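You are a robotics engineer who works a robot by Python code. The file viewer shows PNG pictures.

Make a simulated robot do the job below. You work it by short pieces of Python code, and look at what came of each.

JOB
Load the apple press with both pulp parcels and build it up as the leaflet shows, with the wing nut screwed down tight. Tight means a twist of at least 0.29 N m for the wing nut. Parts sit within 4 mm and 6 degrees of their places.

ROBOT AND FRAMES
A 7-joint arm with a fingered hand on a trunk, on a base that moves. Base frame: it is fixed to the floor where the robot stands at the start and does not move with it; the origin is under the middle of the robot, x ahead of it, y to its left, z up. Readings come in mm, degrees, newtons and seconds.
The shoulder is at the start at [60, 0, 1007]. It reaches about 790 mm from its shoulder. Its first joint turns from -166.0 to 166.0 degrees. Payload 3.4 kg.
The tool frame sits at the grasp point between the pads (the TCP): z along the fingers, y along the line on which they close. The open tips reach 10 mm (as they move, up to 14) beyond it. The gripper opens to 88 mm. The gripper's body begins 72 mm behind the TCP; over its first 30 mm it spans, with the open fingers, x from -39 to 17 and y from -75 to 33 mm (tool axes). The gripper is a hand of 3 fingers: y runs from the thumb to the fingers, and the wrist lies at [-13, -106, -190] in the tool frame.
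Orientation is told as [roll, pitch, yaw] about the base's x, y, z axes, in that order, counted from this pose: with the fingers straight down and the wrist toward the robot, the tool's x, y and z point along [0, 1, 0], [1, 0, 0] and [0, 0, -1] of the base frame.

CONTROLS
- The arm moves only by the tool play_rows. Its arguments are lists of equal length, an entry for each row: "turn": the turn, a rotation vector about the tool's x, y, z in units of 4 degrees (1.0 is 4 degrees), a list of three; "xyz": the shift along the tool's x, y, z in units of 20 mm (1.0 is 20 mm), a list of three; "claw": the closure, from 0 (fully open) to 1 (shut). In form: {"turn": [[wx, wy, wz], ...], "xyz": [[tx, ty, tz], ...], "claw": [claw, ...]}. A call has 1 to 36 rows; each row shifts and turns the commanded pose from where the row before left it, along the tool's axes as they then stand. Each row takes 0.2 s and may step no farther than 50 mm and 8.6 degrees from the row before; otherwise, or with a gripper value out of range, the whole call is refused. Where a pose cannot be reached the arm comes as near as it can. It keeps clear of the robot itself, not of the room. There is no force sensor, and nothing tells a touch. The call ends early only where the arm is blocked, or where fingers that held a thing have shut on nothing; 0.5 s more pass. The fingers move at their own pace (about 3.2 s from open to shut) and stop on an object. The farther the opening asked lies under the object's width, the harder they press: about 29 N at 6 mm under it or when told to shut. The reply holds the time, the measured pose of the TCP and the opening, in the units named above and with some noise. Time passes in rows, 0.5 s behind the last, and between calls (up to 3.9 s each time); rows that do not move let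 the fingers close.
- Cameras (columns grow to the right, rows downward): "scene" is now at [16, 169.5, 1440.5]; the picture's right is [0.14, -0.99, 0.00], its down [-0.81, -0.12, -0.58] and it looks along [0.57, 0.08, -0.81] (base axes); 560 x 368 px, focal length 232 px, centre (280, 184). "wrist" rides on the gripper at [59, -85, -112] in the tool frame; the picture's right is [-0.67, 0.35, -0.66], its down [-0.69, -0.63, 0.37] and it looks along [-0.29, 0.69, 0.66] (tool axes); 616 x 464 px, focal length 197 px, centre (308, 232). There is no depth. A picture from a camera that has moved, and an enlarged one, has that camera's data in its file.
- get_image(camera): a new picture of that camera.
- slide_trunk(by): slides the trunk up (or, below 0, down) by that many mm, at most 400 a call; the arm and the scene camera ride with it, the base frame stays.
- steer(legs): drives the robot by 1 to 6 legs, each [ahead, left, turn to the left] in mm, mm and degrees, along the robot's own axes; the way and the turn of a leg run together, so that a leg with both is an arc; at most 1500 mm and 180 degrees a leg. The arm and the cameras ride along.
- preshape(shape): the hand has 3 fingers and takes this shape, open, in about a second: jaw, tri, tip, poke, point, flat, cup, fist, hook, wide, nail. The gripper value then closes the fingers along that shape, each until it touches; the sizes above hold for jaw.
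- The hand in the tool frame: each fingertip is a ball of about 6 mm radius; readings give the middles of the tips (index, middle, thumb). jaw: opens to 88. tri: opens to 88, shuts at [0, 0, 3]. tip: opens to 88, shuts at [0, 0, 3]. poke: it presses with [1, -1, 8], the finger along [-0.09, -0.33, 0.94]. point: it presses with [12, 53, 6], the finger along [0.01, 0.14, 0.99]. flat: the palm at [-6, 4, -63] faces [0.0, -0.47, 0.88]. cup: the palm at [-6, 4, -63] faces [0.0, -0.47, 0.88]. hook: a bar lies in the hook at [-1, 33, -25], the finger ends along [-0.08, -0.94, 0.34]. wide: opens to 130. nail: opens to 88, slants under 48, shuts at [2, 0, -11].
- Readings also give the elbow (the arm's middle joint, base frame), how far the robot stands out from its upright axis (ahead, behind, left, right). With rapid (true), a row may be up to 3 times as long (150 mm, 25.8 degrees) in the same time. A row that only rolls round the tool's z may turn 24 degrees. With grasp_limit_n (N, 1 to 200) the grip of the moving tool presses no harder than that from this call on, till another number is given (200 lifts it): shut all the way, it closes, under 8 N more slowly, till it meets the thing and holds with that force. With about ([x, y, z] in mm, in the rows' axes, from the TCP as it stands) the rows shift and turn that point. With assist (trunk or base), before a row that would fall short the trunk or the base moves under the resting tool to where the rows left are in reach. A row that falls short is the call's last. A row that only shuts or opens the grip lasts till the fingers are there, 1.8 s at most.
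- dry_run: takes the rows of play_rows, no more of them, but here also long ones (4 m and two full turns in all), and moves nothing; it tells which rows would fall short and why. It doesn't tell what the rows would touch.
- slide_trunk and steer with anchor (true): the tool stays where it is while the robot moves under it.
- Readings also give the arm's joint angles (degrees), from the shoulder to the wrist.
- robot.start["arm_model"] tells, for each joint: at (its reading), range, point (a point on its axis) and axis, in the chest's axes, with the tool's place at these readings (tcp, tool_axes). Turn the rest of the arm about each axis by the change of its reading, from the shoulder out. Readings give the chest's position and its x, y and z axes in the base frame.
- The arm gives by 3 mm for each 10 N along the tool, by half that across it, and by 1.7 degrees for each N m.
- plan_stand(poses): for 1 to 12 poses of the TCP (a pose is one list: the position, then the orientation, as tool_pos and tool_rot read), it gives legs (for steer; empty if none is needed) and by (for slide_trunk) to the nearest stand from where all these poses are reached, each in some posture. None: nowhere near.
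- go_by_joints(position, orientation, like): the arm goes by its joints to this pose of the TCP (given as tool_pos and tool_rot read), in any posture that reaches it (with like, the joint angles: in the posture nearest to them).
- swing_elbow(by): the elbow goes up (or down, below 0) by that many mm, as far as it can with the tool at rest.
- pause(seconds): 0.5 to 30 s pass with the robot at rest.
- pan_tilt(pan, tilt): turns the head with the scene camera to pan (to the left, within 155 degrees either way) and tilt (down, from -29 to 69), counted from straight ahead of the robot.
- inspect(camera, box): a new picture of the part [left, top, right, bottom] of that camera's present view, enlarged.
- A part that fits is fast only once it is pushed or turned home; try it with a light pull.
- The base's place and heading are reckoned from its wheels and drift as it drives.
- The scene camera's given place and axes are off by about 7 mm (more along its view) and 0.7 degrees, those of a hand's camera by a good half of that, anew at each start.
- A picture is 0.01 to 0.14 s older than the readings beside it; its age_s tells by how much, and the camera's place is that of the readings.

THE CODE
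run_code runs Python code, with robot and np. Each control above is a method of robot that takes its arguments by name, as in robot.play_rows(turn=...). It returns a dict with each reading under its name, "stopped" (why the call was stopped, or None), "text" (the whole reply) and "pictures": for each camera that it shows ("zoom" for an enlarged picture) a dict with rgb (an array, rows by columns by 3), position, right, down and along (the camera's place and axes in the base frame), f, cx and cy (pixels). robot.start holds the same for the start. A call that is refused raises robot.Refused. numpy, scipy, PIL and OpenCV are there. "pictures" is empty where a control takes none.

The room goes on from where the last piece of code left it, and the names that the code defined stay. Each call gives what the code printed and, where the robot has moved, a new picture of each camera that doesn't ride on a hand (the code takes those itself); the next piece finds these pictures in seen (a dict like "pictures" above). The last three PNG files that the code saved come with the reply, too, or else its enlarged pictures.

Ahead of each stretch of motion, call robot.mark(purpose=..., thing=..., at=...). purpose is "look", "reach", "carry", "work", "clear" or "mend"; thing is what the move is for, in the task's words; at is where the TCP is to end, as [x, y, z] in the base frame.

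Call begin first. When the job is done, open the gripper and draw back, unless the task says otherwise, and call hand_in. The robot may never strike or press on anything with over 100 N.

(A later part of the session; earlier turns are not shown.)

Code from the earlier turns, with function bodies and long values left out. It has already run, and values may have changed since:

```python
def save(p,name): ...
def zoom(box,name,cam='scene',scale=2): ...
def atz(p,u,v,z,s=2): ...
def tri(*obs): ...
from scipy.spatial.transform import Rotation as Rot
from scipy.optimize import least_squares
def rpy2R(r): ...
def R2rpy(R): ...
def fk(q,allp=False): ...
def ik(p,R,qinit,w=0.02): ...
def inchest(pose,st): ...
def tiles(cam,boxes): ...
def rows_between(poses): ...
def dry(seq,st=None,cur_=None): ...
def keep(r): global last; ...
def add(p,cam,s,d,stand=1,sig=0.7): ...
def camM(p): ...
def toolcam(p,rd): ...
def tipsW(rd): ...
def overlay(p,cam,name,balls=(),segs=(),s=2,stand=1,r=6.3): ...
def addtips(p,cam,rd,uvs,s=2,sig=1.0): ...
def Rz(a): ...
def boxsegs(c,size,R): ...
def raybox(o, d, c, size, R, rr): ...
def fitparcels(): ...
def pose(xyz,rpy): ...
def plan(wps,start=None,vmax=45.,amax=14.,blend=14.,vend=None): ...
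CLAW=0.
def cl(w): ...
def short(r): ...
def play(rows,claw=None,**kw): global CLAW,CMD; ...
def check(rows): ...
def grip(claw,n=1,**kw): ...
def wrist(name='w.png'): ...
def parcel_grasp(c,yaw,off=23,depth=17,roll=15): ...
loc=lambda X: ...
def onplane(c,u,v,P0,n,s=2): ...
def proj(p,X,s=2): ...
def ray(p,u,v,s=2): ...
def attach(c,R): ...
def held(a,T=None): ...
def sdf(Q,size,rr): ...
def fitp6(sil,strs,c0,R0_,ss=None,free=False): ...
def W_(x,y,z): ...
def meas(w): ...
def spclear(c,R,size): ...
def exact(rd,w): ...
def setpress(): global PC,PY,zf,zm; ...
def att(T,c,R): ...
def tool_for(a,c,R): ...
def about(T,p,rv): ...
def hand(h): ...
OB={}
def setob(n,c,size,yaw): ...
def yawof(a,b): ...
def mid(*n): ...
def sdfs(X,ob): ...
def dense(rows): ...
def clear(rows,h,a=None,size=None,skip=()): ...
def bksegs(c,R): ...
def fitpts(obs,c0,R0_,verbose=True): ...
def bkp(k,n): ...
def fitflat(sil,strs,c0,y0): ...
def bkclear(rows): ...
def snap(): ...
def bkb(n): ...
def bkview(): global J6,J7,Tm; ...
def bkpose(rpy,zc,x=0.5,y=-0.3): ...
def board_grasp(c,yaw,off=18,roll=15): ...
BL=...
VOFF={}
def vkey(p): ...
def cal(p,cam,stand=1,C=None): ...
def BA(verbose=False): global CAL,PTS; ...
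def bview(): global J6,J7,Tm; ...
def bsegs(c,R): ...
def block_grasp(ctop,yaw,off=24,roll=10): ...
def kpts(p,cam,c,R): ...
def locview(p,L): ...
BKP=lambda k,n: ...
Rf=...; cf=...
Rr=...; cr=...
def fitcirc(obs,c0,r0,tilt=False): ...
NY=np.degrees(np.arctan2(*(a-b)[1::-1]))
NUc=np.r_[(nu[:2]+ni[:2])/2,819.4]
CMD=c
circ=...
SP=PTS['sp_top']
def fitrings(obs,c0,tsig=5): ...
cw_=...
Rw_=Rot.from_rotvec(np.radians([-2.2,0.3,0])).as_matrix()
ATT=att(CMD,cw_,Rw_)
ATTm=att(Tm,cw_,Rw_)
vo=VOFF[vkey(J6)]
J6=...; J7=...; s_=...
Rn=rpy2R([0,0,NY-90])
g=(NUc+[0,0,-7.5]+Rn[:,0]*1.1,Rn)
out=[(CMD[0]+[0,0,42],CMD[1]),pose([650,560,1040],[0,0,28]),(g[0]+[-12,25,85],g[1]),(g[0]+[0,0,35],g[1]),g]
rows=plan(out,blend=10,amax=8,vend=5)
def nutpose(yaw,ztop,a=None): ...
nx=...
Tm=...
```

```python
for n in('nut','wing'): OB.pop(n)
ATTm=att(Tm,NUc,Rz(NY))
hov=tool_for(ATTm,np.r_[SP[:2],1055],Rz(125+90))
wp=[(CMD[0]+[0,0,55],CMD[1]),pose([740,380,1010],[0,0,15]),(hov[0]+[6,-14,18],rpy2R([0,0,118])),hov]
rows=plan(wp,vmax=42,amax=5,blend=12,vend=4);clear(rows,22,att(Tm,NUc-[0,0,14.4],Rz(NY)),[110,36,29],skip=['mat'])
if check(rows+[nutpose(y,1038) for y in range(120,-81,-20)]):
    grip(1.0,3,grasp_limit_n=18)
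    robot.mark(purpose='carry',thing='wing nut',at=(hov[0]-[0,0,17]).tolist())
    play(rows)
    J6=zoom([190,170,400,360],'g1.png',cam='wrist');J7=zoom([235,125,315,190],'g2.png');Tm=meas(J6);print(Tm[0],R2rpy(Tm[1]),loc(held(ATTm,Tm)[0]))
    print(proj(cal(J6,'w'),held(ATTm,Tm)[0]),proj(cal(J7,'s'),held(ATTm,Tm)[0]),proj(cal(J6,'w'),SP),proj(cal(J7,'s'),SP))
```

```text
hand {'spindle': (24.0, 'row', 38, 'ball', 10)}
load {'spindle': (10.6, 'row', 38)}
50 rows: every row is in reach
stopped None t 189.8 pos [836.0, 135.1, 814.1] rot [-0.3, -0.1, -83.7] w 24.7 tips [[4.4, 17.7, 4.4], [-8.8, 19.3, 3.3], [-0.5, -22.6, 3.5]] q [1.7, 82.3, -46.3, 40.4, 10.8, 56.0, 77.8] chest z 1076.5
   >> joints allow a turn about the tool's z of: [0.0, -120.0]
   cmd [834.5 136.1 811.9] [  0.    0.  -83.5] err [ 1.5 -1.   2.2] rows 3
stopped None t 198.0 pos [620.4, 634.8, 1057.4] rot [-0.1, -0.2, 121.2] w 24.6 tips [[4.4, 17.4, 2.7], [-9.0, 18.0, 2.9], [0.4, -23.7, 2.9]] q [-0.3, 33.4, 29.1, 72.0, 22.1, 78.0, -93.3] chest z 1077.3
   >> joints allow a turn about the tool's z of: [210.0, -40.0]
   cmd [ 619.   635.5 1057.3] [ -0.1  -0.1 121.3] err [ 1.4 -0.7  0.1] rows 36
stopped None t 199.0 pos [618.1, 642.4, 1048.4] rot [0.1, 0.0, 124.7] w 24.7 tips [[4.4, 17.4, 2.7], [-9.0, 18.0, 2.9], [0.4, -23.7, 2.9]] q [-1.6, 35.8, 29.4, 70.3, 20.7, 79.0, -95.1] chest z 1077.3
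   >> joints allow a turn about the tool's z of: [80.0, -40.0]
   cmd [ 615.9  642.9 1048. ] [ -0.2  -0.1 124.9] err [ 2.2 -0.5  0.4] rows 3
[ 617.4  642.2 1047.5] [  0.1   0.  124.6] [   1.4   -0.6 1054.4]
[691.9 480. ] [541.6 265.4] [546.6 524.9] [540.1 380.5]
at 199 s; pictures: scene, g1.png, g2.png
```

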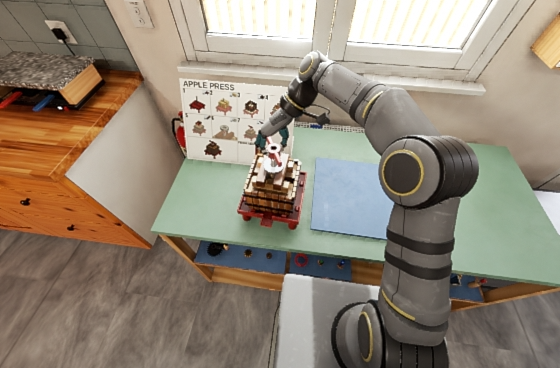

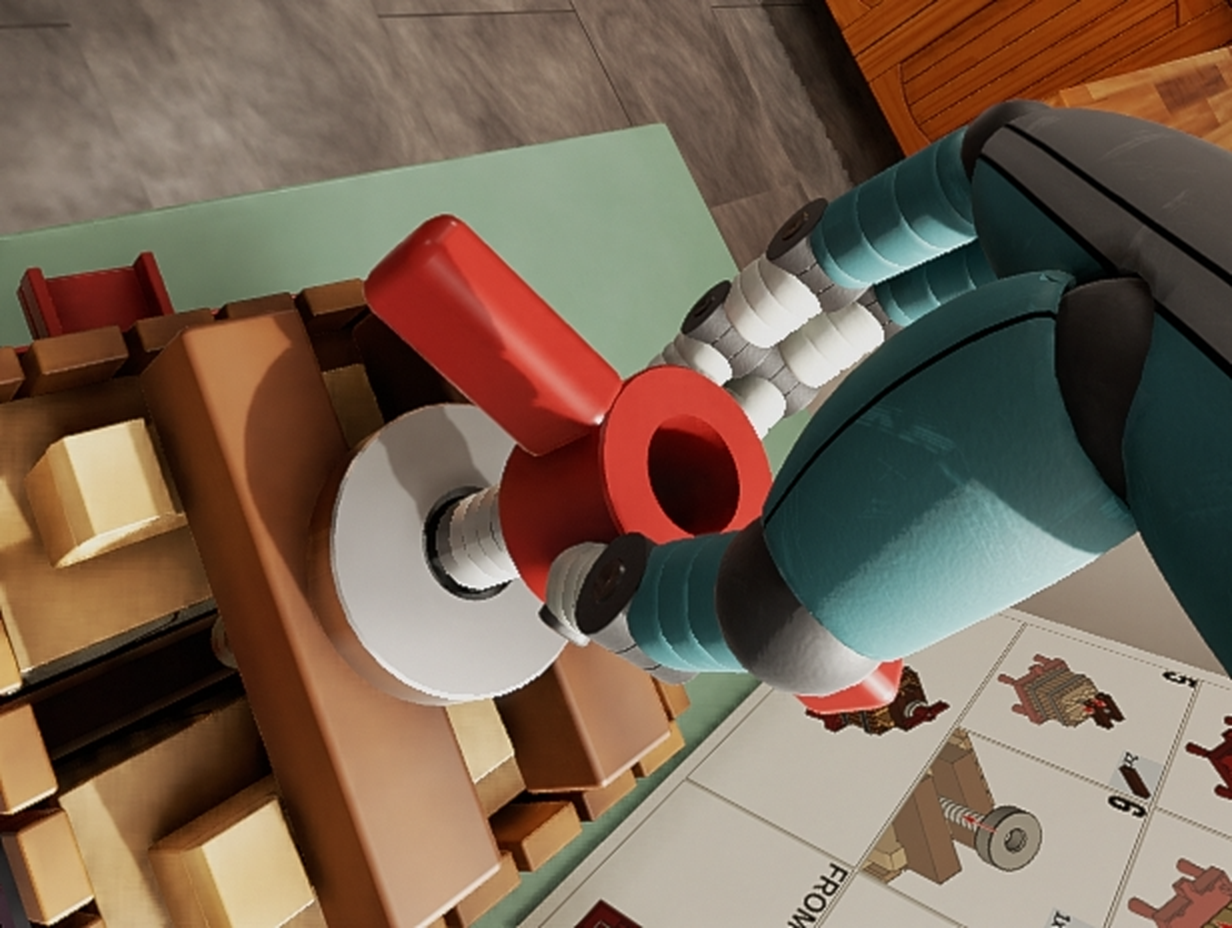

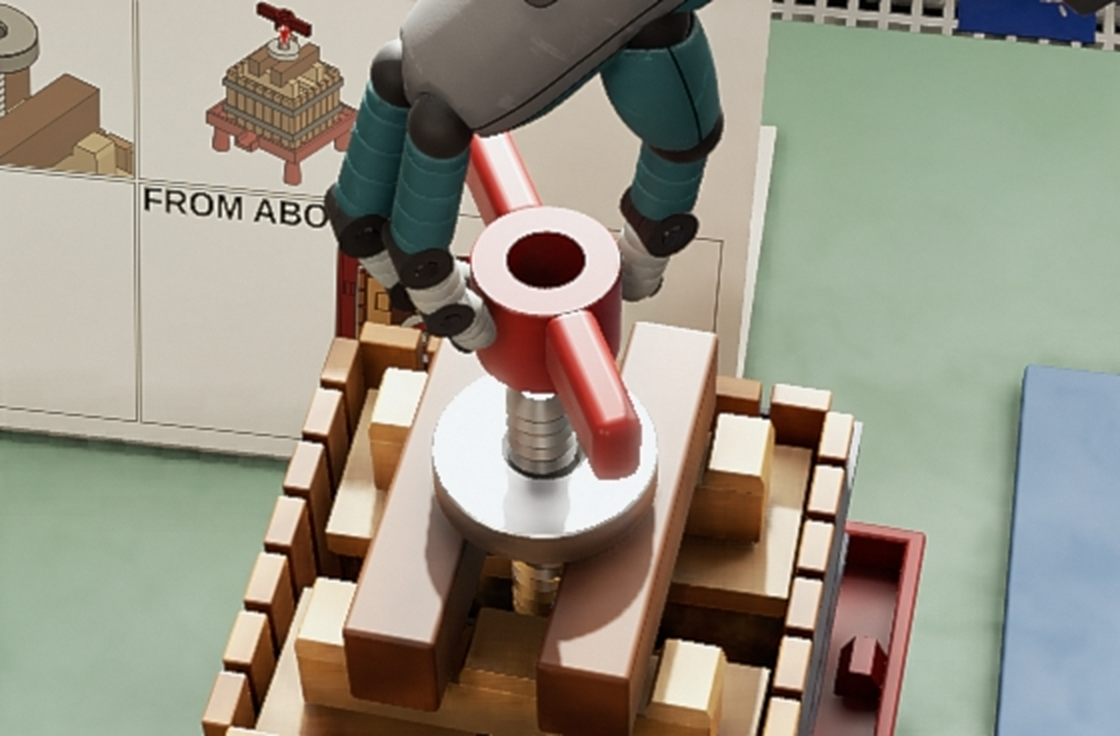

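```python
import inspect as _i
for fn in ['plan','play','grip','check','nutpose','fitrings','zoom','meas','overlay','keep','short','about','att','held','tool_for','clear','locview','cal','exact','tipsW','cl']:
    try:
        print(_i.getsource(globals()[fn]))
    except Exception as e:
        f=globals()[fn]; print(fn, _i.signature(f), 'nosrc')
print(CMD[0],R2rpy(CMD[1]),CLAW)
print(last['text'])
```

```text
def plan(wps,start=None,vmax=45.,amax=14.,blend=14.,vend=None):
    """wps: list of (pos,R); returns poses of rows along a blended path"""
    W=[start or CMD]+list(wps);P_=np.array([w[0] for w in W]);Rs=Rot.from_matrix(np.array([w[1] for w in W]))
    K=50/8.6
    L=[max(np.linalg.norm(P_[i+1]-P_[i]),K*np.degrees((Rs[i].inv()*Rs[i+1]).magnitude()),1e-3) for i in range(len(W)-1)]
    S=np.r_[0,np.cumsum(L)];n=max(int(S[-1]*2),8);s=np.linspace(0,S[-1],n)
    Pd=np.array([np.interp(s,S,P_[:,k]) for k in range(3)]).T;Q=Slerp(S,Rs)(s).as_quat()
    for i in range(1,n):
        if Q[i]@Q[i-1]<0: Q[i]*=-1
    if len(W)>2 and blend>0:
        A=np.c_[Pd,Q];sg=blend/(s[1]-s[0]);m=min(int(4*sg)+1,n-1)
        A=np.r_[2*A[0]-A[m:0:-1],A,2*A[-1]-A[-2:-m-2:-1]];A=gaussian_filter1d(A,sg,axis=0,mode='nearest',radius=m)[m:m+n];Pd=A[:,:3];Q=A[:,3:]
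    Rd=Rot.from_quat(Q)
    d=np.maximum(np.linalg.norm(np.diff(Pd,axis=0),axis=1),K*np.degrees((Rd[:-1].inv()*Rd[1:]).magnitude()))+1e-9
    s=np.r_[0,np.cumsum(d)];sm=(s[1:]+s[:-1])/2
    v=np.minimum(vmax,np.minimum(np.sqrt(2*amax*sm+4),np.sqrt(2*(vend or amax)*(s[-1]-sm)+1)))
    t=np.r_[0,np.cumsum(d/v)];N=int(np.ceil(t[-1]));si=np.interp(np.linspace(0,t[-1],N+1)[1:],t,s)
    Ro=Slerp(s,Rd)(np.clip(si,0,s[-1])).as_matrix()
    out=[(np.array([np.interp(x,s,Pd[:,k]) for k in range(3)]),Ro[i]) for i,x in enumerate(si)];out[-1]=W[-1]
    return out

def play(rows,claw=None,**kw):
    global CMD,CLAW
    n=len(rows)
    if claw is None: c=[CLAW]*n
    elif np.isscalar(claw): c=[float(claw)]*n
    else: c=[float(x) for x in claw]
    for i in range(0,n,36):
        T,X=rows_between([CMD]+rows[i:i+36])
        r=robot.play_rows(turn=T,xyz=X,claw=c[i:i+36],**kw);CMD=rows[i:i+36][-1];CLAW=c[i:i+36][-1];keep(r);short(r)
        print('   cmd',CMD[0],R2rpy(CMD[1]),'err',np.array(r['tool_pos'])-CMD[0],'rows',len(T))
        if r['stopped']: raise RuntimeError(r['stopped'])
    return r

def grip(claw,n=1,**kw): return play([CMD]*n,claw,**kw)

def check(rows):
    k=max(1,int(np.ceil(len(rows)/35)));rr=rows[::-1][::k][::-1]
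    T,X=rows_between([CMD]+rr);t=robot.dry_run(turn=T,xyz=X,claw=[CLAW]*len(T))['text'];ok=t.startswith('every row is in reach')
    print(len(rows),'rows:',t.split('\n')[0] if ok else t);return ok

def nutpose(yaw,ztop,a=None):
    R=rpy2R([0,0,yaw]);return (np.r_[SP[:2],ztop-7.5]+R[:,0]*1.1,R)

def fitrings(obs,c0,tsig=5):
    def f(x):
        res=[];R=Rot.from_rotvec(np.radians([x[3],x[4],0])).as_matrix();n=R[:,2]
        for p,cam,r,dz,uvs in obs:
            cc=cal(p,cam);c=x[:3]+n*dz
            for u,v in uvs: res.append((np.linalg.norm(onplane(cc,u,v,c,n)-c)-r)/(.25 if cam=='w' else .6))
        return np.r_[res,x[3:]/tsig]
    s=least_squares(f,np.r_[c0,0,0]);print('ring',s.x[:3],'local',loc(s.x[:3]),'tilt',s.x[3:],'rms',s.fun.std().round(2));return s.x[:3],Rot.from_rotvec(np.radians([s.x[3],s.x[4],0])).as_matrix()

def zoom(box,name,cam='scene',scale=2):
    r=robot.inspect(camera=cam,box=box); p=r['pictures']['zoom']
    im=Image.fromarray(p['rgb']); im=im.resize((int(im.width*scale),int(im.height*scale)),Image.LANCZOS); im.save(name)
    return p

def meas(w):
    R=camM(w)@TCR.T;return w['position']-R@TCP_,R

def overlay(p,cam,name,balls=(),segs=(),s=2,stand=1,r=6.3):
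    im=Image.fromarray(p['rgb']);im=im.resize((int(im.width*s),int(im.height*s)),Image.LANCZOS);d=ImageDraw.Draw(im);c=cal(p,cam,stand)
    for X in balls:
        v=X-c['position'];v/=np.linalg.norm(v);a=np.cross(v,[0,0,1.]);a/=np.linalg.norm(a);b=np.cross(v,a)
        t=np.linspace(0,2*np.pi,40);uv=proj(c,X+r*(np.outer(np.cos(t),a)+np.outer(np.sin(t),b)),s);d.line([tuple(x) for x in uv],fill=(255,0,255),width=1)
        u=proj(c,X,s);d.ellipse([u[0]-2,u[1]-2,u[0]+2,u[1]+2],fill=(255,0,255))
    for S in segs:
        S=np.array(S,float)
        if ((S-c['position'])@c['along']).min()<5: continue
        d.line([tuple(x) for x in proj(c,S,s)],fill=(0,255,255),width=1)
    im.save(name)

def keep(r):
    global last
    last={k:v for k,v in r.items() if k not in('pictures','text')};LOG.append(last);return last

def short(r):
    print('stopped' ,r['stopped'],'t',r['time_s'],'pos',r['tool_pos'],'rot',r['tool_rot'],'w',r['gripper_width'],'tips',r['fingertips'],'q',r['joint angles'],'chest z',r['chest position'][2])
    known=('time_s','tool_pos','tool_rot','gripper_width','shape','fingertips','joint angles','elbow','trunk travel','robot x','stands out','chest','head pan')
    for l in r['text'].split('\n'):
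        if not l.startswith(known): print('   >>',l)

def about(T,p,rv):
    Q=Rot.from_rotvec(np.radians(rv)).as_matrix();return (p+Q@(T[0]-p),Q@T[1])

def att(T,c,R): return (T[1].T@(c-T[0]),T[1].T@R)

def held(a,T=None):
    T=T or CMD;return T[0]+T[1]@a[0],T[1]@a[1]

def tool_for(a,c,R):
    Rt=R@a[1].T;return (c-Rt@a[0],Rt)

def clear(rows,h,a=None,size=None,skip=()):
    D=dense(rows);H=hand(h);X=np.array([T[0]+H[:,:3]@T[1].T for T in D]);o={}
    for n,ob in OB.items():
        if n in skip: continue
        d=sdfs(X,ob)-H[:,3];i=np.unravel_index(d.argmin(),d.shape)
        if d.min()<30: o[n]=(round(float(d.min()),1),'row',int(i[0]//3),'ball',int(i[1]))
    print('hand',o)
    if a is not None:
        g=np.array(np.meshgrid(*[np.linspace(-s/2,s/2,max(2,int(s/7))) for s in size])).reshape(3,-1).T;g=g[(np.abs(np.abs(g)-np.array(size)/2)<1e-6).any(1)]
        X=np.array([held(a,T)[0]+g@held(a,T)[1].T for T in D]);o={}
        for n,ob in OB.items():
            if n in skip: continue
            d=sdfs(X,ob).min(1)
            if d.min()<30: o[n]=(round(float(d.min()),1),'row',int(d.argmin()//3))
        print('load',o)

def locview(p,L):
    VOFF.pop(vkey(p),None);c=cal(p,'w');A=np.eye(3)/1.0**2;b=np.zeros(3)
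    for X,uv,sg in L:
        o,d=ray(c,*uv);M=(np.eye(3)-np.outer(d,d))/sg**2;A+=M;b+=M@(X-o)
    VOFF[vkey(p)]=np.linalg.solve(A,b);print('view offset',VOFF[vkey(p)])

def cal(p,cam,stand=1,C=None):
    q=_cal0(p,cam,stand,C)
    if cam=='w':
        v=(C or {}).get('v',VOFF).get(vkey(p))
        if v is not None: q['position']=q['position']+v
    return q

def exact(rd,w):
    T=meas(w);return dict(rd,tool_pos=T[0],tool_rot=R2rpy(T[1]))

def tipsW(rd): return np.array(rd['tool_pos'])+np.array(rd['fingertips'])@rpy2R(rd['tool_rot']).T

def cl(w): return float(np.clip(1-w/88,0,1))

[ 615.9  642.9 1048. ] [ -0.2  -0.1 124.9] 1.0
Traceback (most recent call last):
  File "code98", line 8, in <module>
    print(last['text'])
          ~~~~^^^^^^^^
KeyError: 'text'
at 199 s; pictures: none, as the robot has not moved
```

```python
print(last)
print('SP',SP,'loc',loc(SP))
Tm=meas(J6);print('Tm',Tm[0],R2rpy(Tm[1]))
VOFF.pop(vkey(J6),None)
# washer in the wrist picture as a reference
cw_,Rw_=fitrings([(J6,'w',28.5,0,[(u/2,v/2) for u,v in [(333,550),(385,425),(445,404),(470,698),(555,660)]])],np.r_[SP[:2],991],tsig=0.3)
```

```text
{'stopped': None, 'time_s': 199.0, 'tool_pos': [618.1, 642.4, 1048.4], 'tool_rot': [0.1, 0.0, 124.7], 'gripper_width': 24.7, 'shape': 'jaw', 'fingertips': [[4.4, 17.4, 2.7], [-9.0, 18.0, 2.9], [0.4, -23.7, 2.9]], 'joint angles': [-1.6, 35.8, 29.4, 70.3, 20.7, 79.0, -95.1], 'elbow': [436.4, 380.2, 1270.3], "joints allow a turn about the tool's z of": [80.0, -40.0], 'trunk travel left (down, up)': [-550.0, 40.0], 'robot x, y, heading': [206.3, 328.0, 7.3], 'stands out': [563.0, 254.0, 309.0, 258.0], 'chest position': [205.9, 328.9, 1077.3], 'chest axes': [[0.9914, 0.1307, -0.0001], [-0.1307, 0.9914, -0.001], [0.0, 0.001, 1.0]], 'head pan, tilt': [8.2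, 54.5]}
SP [ 618.4  641.9 1015.2] loc [  -0.1    0.2 1015.2]
Tm [ 617.4  642.2 1047.5] [  0.1   0.  124.6]
ring [ 643.5  548.9 1159.7] local [  18.6  -94.4 1159.7] tilt [ 0. -0.] rms 0.0
at 199 s; pictures: none, as the robot has not moved
```

```python
wr=[(333,550),(385,425),(445,404),(470,698),(555,660)]
cc=cal(J6,'w')
pts=np.array([onplane(cc,u,v,np.array([0,0,991.]),np.array([0,0,1.])) for u,v in wr]);print(pts)
s=least_squares(lambda x:np.linalg.norm(pts[:,:2]-x[:2],axis=1)-x[2],np.r_[SP[:2],28]);print(s.x,s.fun)
cn,Rn=fitrings([(J6,'w',9.5,0,[(648,455),(684,415),(740,492),(704,534)]),(J6,'w',17.9,0,[(604,455),(665,365),(740,402),(772,480)]),
 (J7,'s',9.5,0,[(507,259),(546,231),(585,260),(546,288)]),(J7,'s',17.9,0,[(471,260),(546,207),(621,262),(530,315)])],np.r_[SP[:2],1054])
def nutsegs(c,R):
    n=R[:,2]
    return [circ(c,9.5,R),circ(c,17.9,R),circ(c-28.7*n,17.9,R)]
sp_=[circ(SP,5.75),circ(SP-[0,0,5],9),circ(np.r_[SP[:2],991],28.5),circ(np.r_[SP[:2],991],9.5)]
overlay(J6,'w','a.png',segs=nutsegs(cn,Rn)+sp_);overlay(J7,'s','b.png',segs=nutsegs(cn,Rn)+sp_)
```

```text
[[609.1 614.3 991. ]
 [589.5 631.4 991. ]
 [588.2 645.6 991. ]
 [642.8 630.8 991. ]
 [643.8 650.9 991. ]]
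[616.4 642.   28.7] [-0.1  0.3 -0.2 -0.1  0.1]
ring [ 619.4  640.  1056.9] local [   0.8   -1.8 1056.9] tilt [-2.3  0.7] rms 0.9
at 199 s; pictures: a.png, b.png
```

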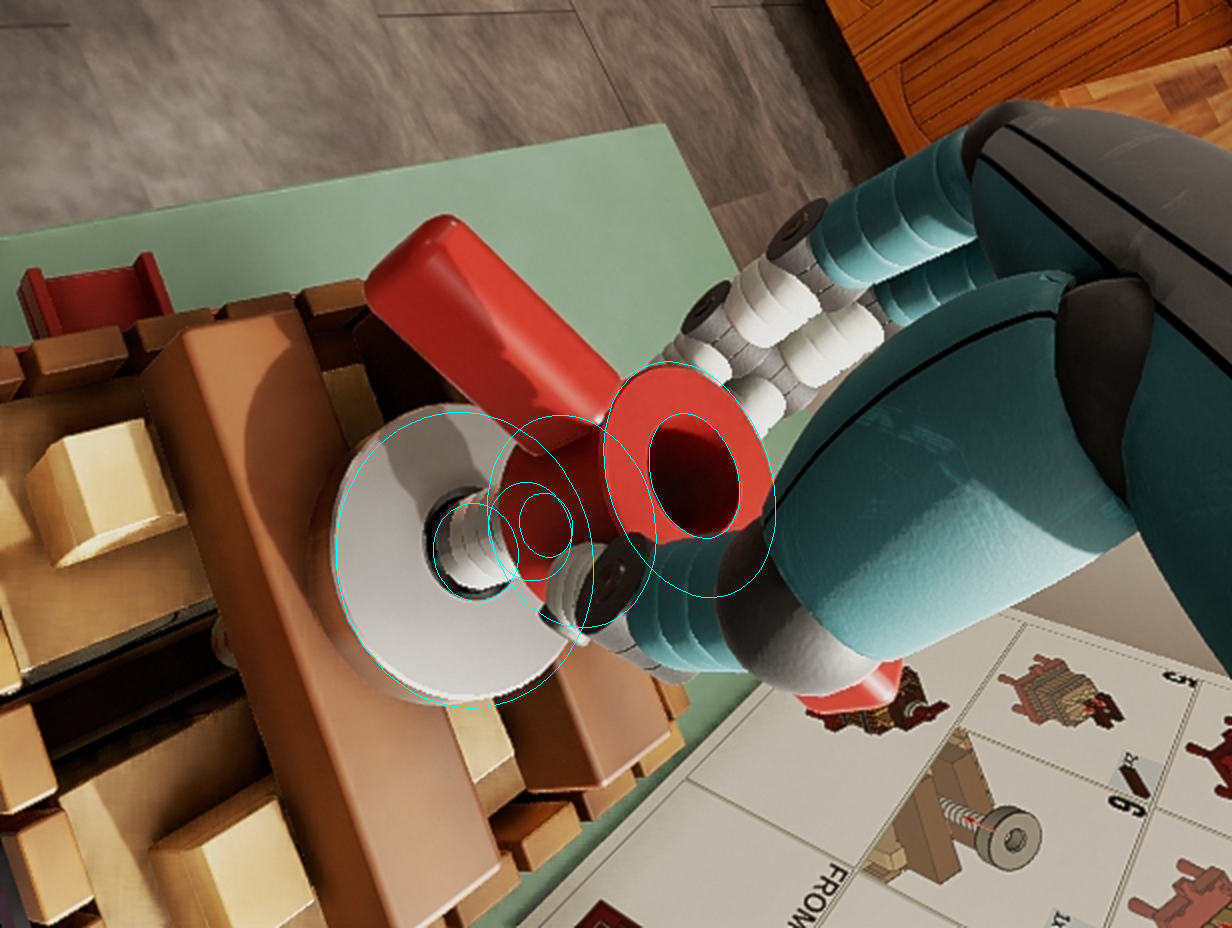

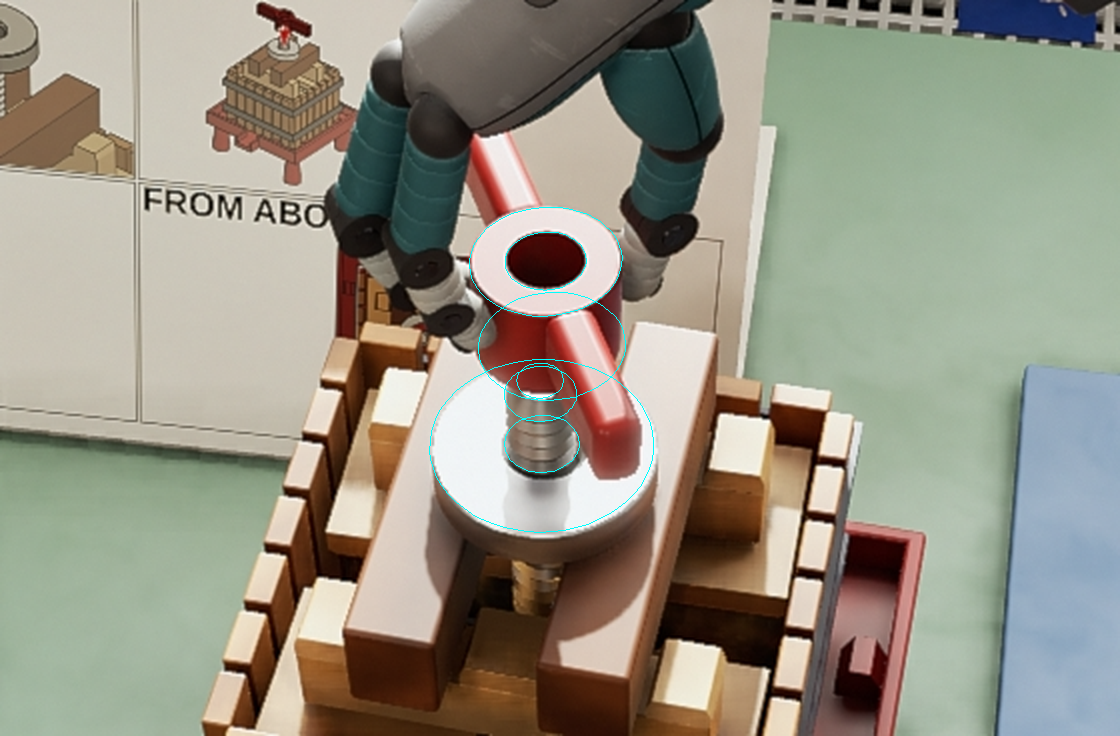

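```python
J8=zoom([240,205,365,325],'a.png',cam='wrist')
J9=zoom([250,135,305,178],'b.png')
print(J8['rgb'].shape,J9['rgb'].shape)
```

```text
(464, 616, 3) (368, 560, 3)
at 199 s; pictures: a.png, b.png
```

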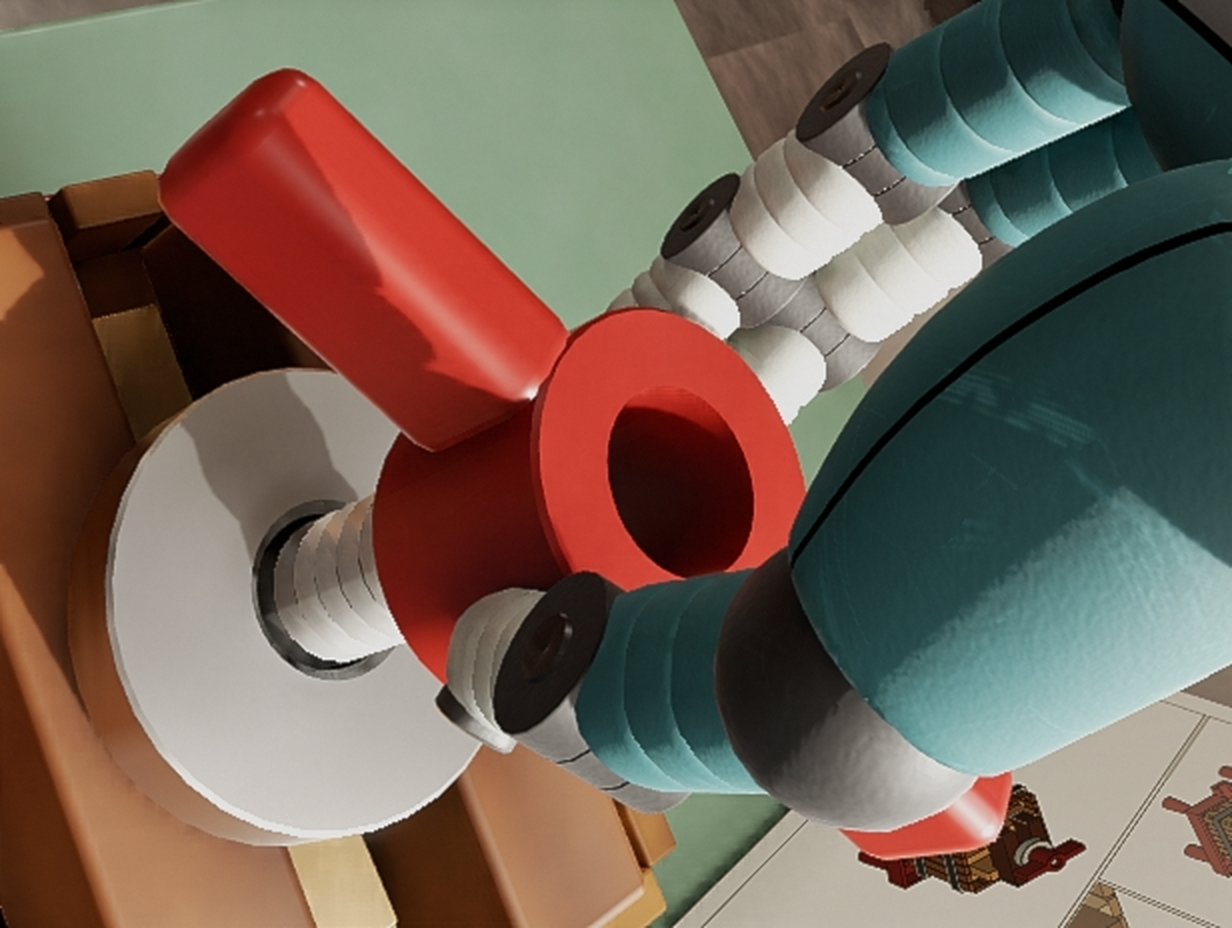

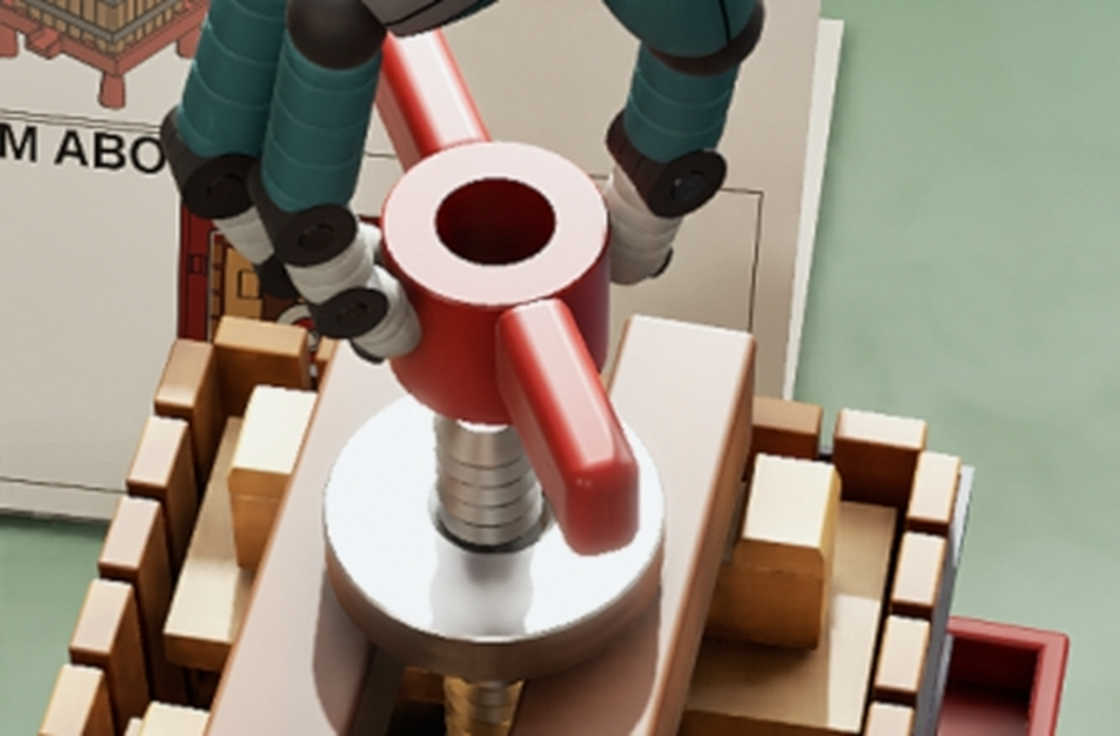

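```python
def fitnut(obs,c0,h0=27,hs=3,tsig=5):
    def f(x):
        res=[];R=Rot.from_rotvec(np.radians([x[3],x[4],0])).as_matrix();n=R[:,2]
        for p,cam,r,dz,uvs in obs:
            cc=cal(p,cam);c=x[:3]+n*(-x[5] if dz=='b' else dz)
            for u,v in uvs: res.append((np.linalg.norm(onplane(cc,u,v,c,n)-c)-r)/(.2 if cam=='w' else .4))
        return np.r_[res,x[3:5]/tsig,(x[5]-h0)/hs]
    s=least_squares(f,np.r_[c0,0,0,h0]);R=Rot.from_rotvec(np.radians([s.x[3],s.x[4],0])).as_matrix()
    print('top',s.x[:3],'tilt',s.x[3:5],'h',s.x[5].round(1),'bottom',s.x[:3]-R[:,2]*s.x[5],'rms',s.fun.std().round(2));return s.x[:3],R,s.x[5]
ow=[(J8,'w',9.5,0,[(608,465),(665,386),(754,497),(700,577),(633,400),(730,420),(640,550)]),(J8,'w',17.6,-0.3,[(640,308),(735,352),(790,440)]),(J8,'w',18,-0.7,[(532,450),(558,565)]),(J8,'w',18,'b',[(400,432),(378,480),(373,520),(385,590),(410,648),(440,682)])]
os_=[(J9,'s',9.5,0,[(436,220),(495,178),(556,222),(495,265)]),(J9,'s',17.6,-0.3,[(384,222),(490,141),(608,222),(480,305)]),(J9,'s',18,'b',[(395,372),(430,410),(480,424),(607,340)])]
fitnut(ow,cn);fitnut(os_,cn);cn,Rn,hn=fitnut(ow+os_,cn)
def nutsegs(c,R,h=27):
    n=R[:,2]
    return [circ(c,9.5,R),circ(c,17.6,R),circ(c-h*n,18,R)]
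sp_=[circ(SP,5.75),circ(SP-[0,0,5],9),circ(SP-[0,0,15],9),circ(SP-[0,0,25],9),circ(np.r_[SP[:2],991],28.5)]
overlay(J8,'w','a.png',segs=nutsegs(cn,Rn,hn)+sp_);overlay(J9,'s','b.png',segs=nutsegs(cn,Rn,hn)+sp_)
```

```text
top [ 619.3  642.1 1054.8] tilt [-0.1  0.5] h 27.2 bottom [ 619.1  642.  1027.6] rms 0.9
top [ 626.8  642.2 1049.3] tilt [ 0.6 -0.2] h 28.3 bottom [ 626.9  642.6 1021. ] rms 0.31
top [ 619.5  640.3 1056.6] tilt [-0.8  0.6] h 26.1 bottom [ 619.2  639.9 1030.5] rms 1.06
at 199 s; pictures: a.png, b.png
```

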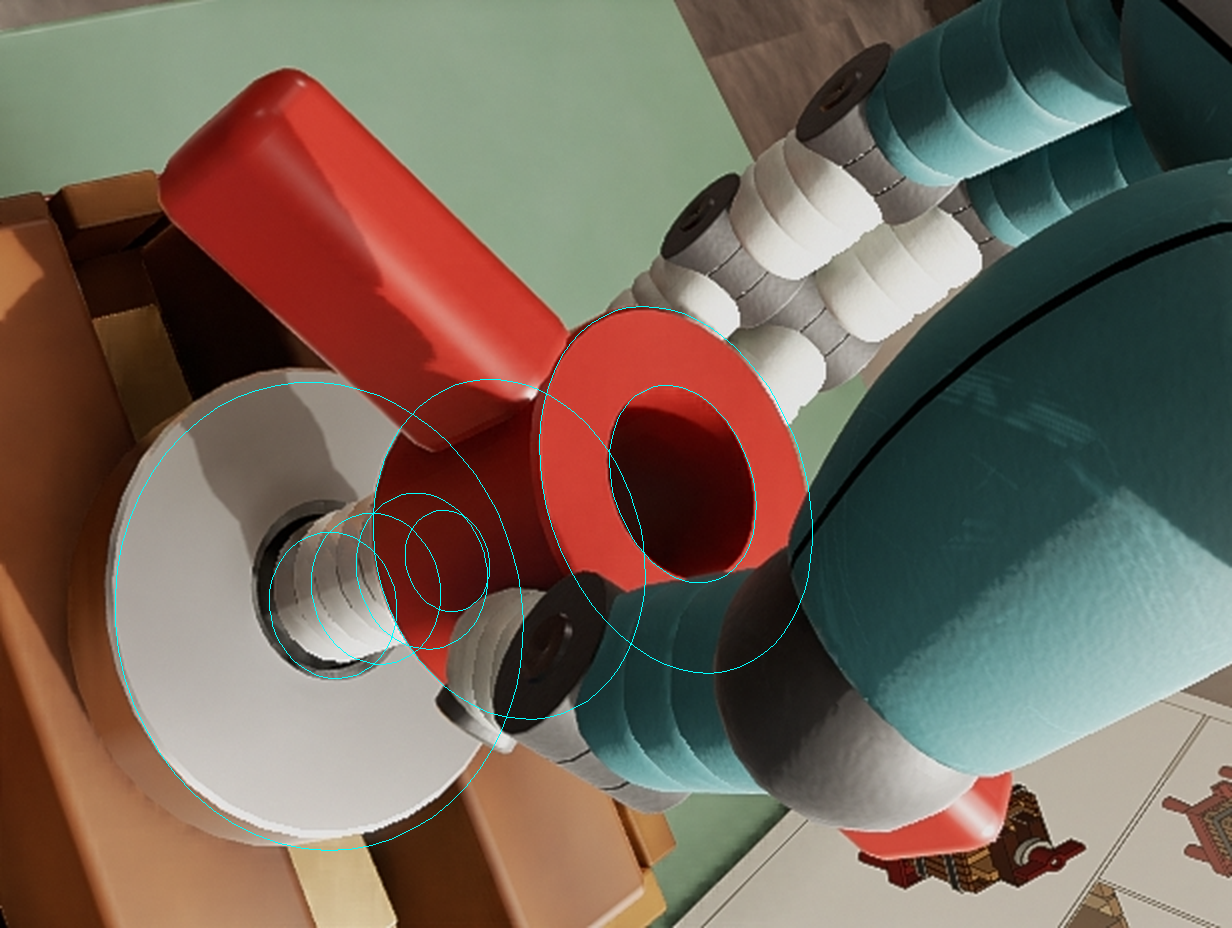

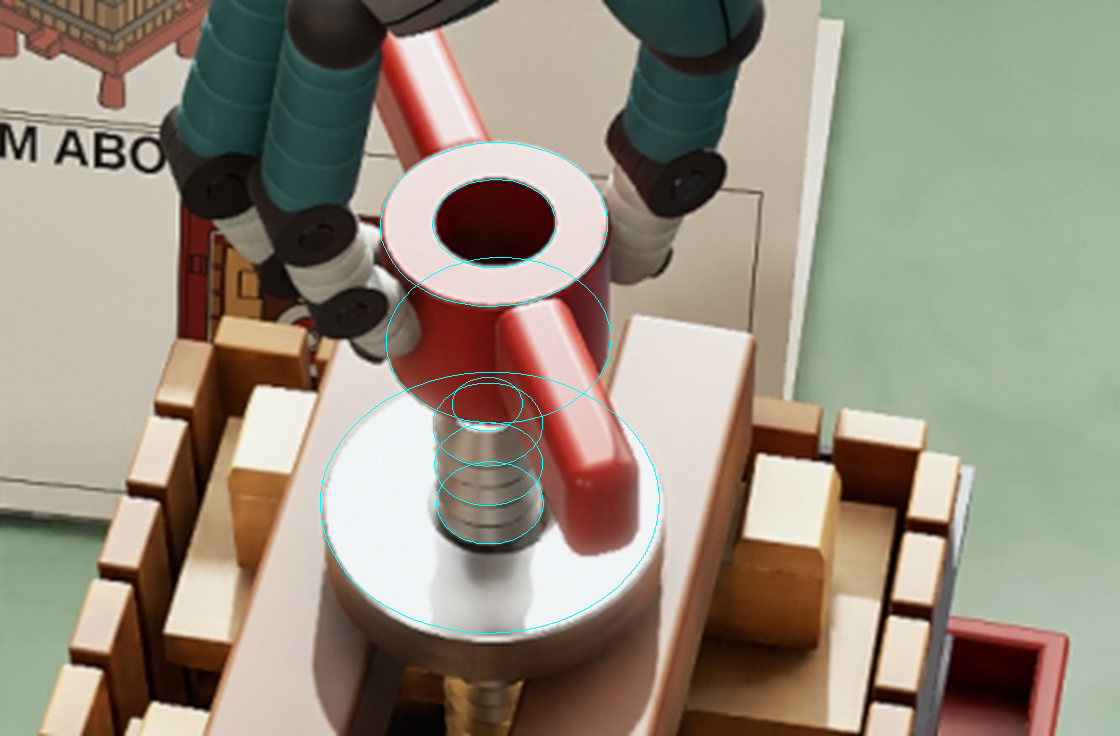

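```python
def axdist(c,u,v,P):
    o,d=ray(c,u,v);n=np.cross(d,[0,0,1.]);n/=np.linalg.norm(n);return (P-o)@n,n
VOFF.pop(vkey(J8),None);cc=cal(J8,'w')
D=[axdist(cc,u,v,SP) for u,v in [(330,513),(370,494),(360,659),(400,642)]];print([round(d[0],2) for d in D],D[0][1])
off=np.mean([d[0] for d in D]);n_=np.mean([d[1] for d in D],0);VOFF[vkey(J8)]=off*n_;print(VOFF[vkey(J8)])
cs=cal(J9,'s');print([round(axdist(cs,u,v,SP)[0],2) for u,v in [(434,430),(437,490),(542,500),(384,222),(610,300),(608,340)]])
cn,Rn,hn=fitnut(ow+os_,cn)
```

```text
[np.float64(10.51), np.float64(10.56), np.float64(-7.34), np.float64(-6.93)] [ 1.   0.1 -0. ]
[1.7 0.  0. ]
[np.float64(8.89), np.float64(8.84), np.float64(-8.74), np.float64(15.15), np.float64(-19.87), np.float64(-19.61)]
top [ 621.   641.2 1055.6] tilt [-0.4  0.5] h 26.6 bottom [ 620.8  641.  1029. ] rms 1.1
at 199 s; pictures: none, as the robot has not moved
```

```python
NC=np.array([-0.8,-2.3,-7.6])   # nut top centre in the tool frame
OFFN=np.array([621.0,640.7,1055.6])-(CMD[0]+CMD[1]@NC);print('OFFN',OFFN)
def nutpose(yaw,ztop,nc=None):
    R=rpy2R([-0.2,-0.1,0]);R=R@rpy2R([0,0,0]).T@rpy2R([0,0,yaw]) if False else rpy2R([0,0,yaw])
    return (np.r_[SP[:2],ztop]-OFFN-R@(NC if nc is None else nc),R)
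w=[nutpose(124.9,1048),nutpose(124.9,1036)]
print([x[0] for x in w])
rows=plan(w,vmax=5,amax=2.5,blend=2)
robot.mark(purpose='carry',thing='wing nut',at=[float(x) for x in w[-1][0]+OFFN])
if check(rows): r=play(rows)
K1=zoom([240,205,365,325],'a.png',cam='wrist');K2=zoom([250,140,305,183],'b.png')
T1=meas(K1);print(T1[0],R2rpy(T1[1]))
```

```text
OFFN [ 3.2 -0.7 -0. ]
[array([ 613.2,  644. , 1040.4]), array([ 613.2,  644. , 1028.4])]
5 rows: every row is in reach
stopped None t 200.3 pos [615.7, 643.4, 1032.4] rot [0.0, 0.0, 124.7] w 24.6 tips [[4.4, 17.4, 2.7], [-9.0, 18.0, 2.9], [-1.1, -23.0, 3.0]] q [-1.4, 36.0, 29.5, 73.4, 20.8, 76.0, -96.5] chest z 1077.2
   >> joints allow a turn about the tool's z of: [80.0, -40.0]
   cmd [ 613.2  644.  1028.4] [  0.    0.  124.9] err [ 2.5 -0.6  4. ] rows 5
[ 614.5  642.3 1031.3] [ -0.    0.1 124.7]
at 200 s; pictures: scene, a.png, b.png
```

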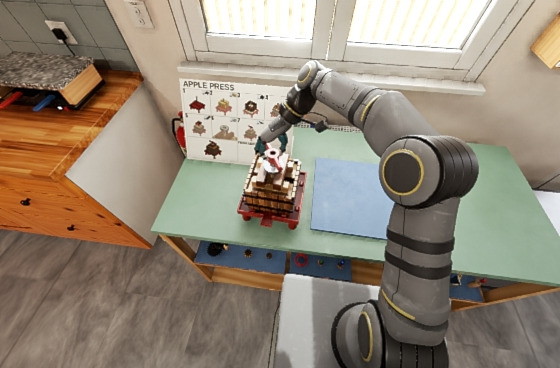

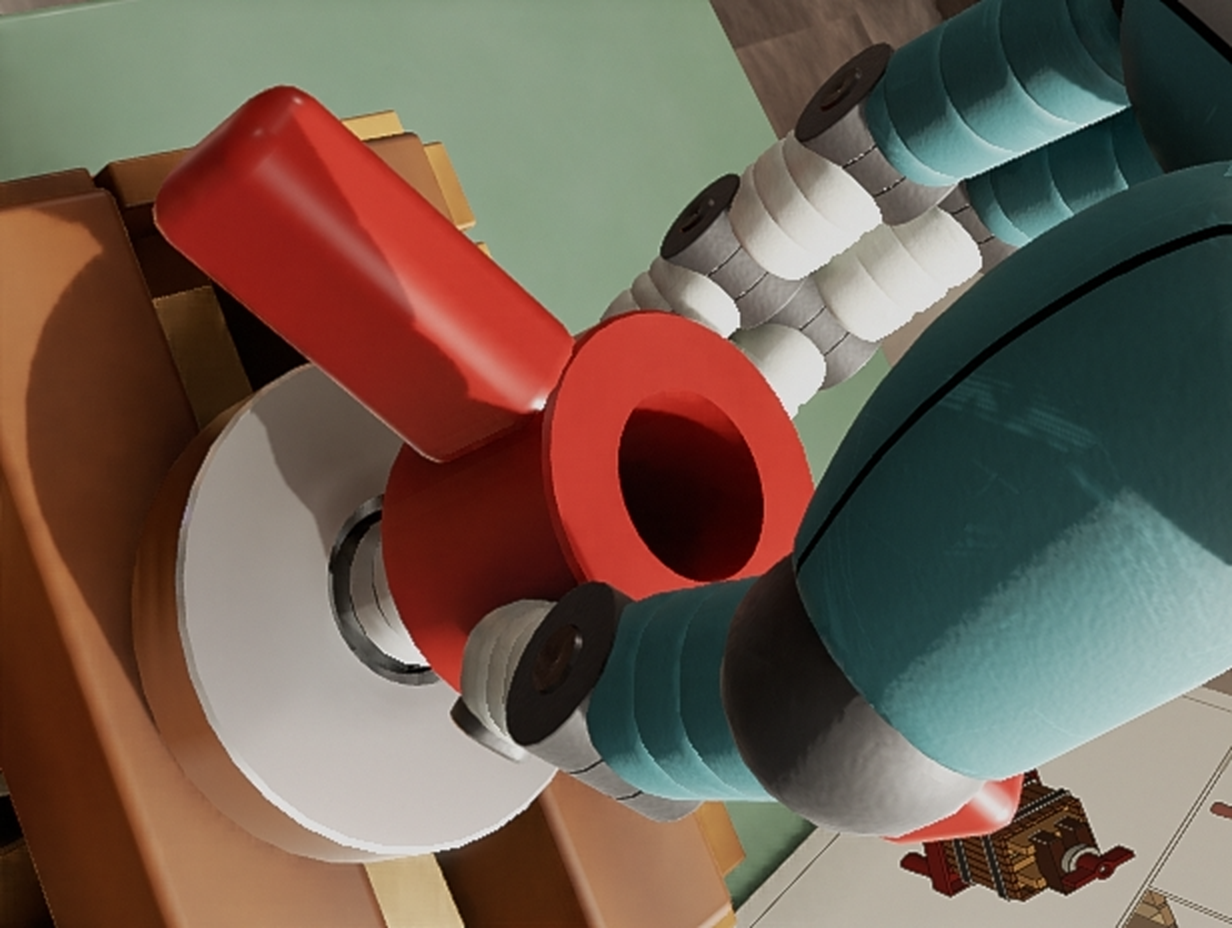

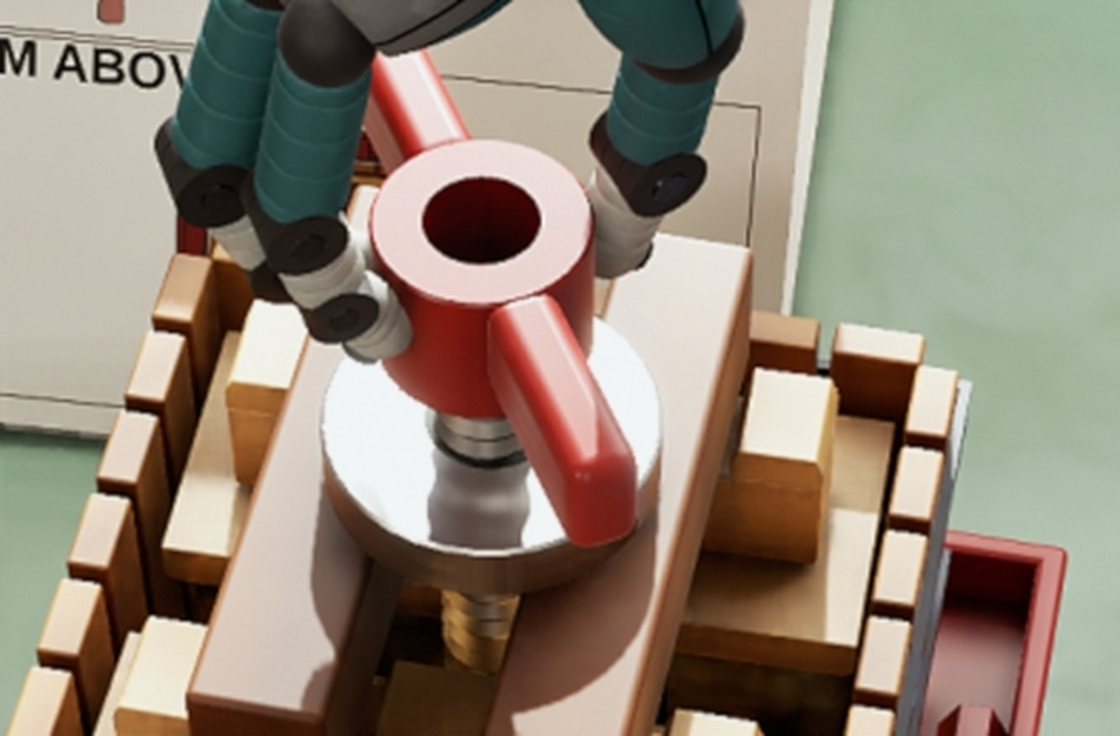

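```python
cc=cal(K1,'w')
wr=[(185,570),(200,470),(260,392),(310,366),(225,740),(300,825),(380,852),(470,837),(550,775)]
pts=np.array([onplane(cc,u,v,np.array([0,0,991.]),np.array([0,0,1.])) for u,v in wr])
s=least_squares(lambda x:np.linalg.norm(pts[:,:2]-x[:2],axis=1)-x[2],np.r_[SP[:2],28]);print('washer K1',s.x,s.fun)
cc=cal(J8,'w');wr8=[(113,590),(128,480),(200,398),(290,369),(150,730),(230,812),(310,835),(400,815),(475,752)]
pts8=np.array([onplane(cc,u,v,np.array([0,0,991.]),np.array([0,0,1.])) for u,v in wr8])
s8=least_squares(lambda x:np.linalg.norm(pts8[:,:2]-x[:2],axis=1)-x[2],np.r_[SP[:2],28]);print('washer J8',s8.x,s8.fun)
VOFF[vkey(K1)]=np.r_[s8.x[:2]-s.x[:2],0]
ow=[(K1,'w',9.5,0,[(618,465),(675,391),(764,502),(710,581),(640,407),(742,428),(650,553)]),(K1,'w',17.6,-0.3,[(650,311),(735,348),(797,430)]),(K1,'w',18,-0.7,[(542,450),(572,575)]),(K1,'w',18,'b',[(405,443),(387,490),(382,525),(394,595),(425,660),(455,690)])]
os_=[(K2,'s',9.5,0,[(423,219),(481,177),(541,220),(481,263)]),(K2,'s',17.6,-0.3,[(371,220),(478,140),(592,220),(470,303)]),(K2,'s',18,'b',[(385,365),(420,403),(475,418),(593,335)])]
cn,Rn,hn=fitnut(ow+os_,cn-[0,0,16])
overlay(K1,'w','a.png',segs=nutsegs(cn,Rn,hn)+sp_);overlay(K2,'s','b.png',segs=nutsegs(cn,Rn,hn)+sp_)
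```

```text
washer K1 [616.8 641.5  28.6] [-0.7  0.3  0.3 -0.1 -0.2  0.5  0.2 -0.2 -0.1]
washer J8 [618.  641.7  28.5] [-0.6  0.4  0.1 -0.1 -0.1  0.3  0.2 -0.2 -0. ]
top [ 618.2  642.5 1039.6] tilt [0.1 0. ] h 27.1 bottom [ 618.2  642.5 1012.5] rms 1.2
at 200 s; pictures: a.png, b.png
```

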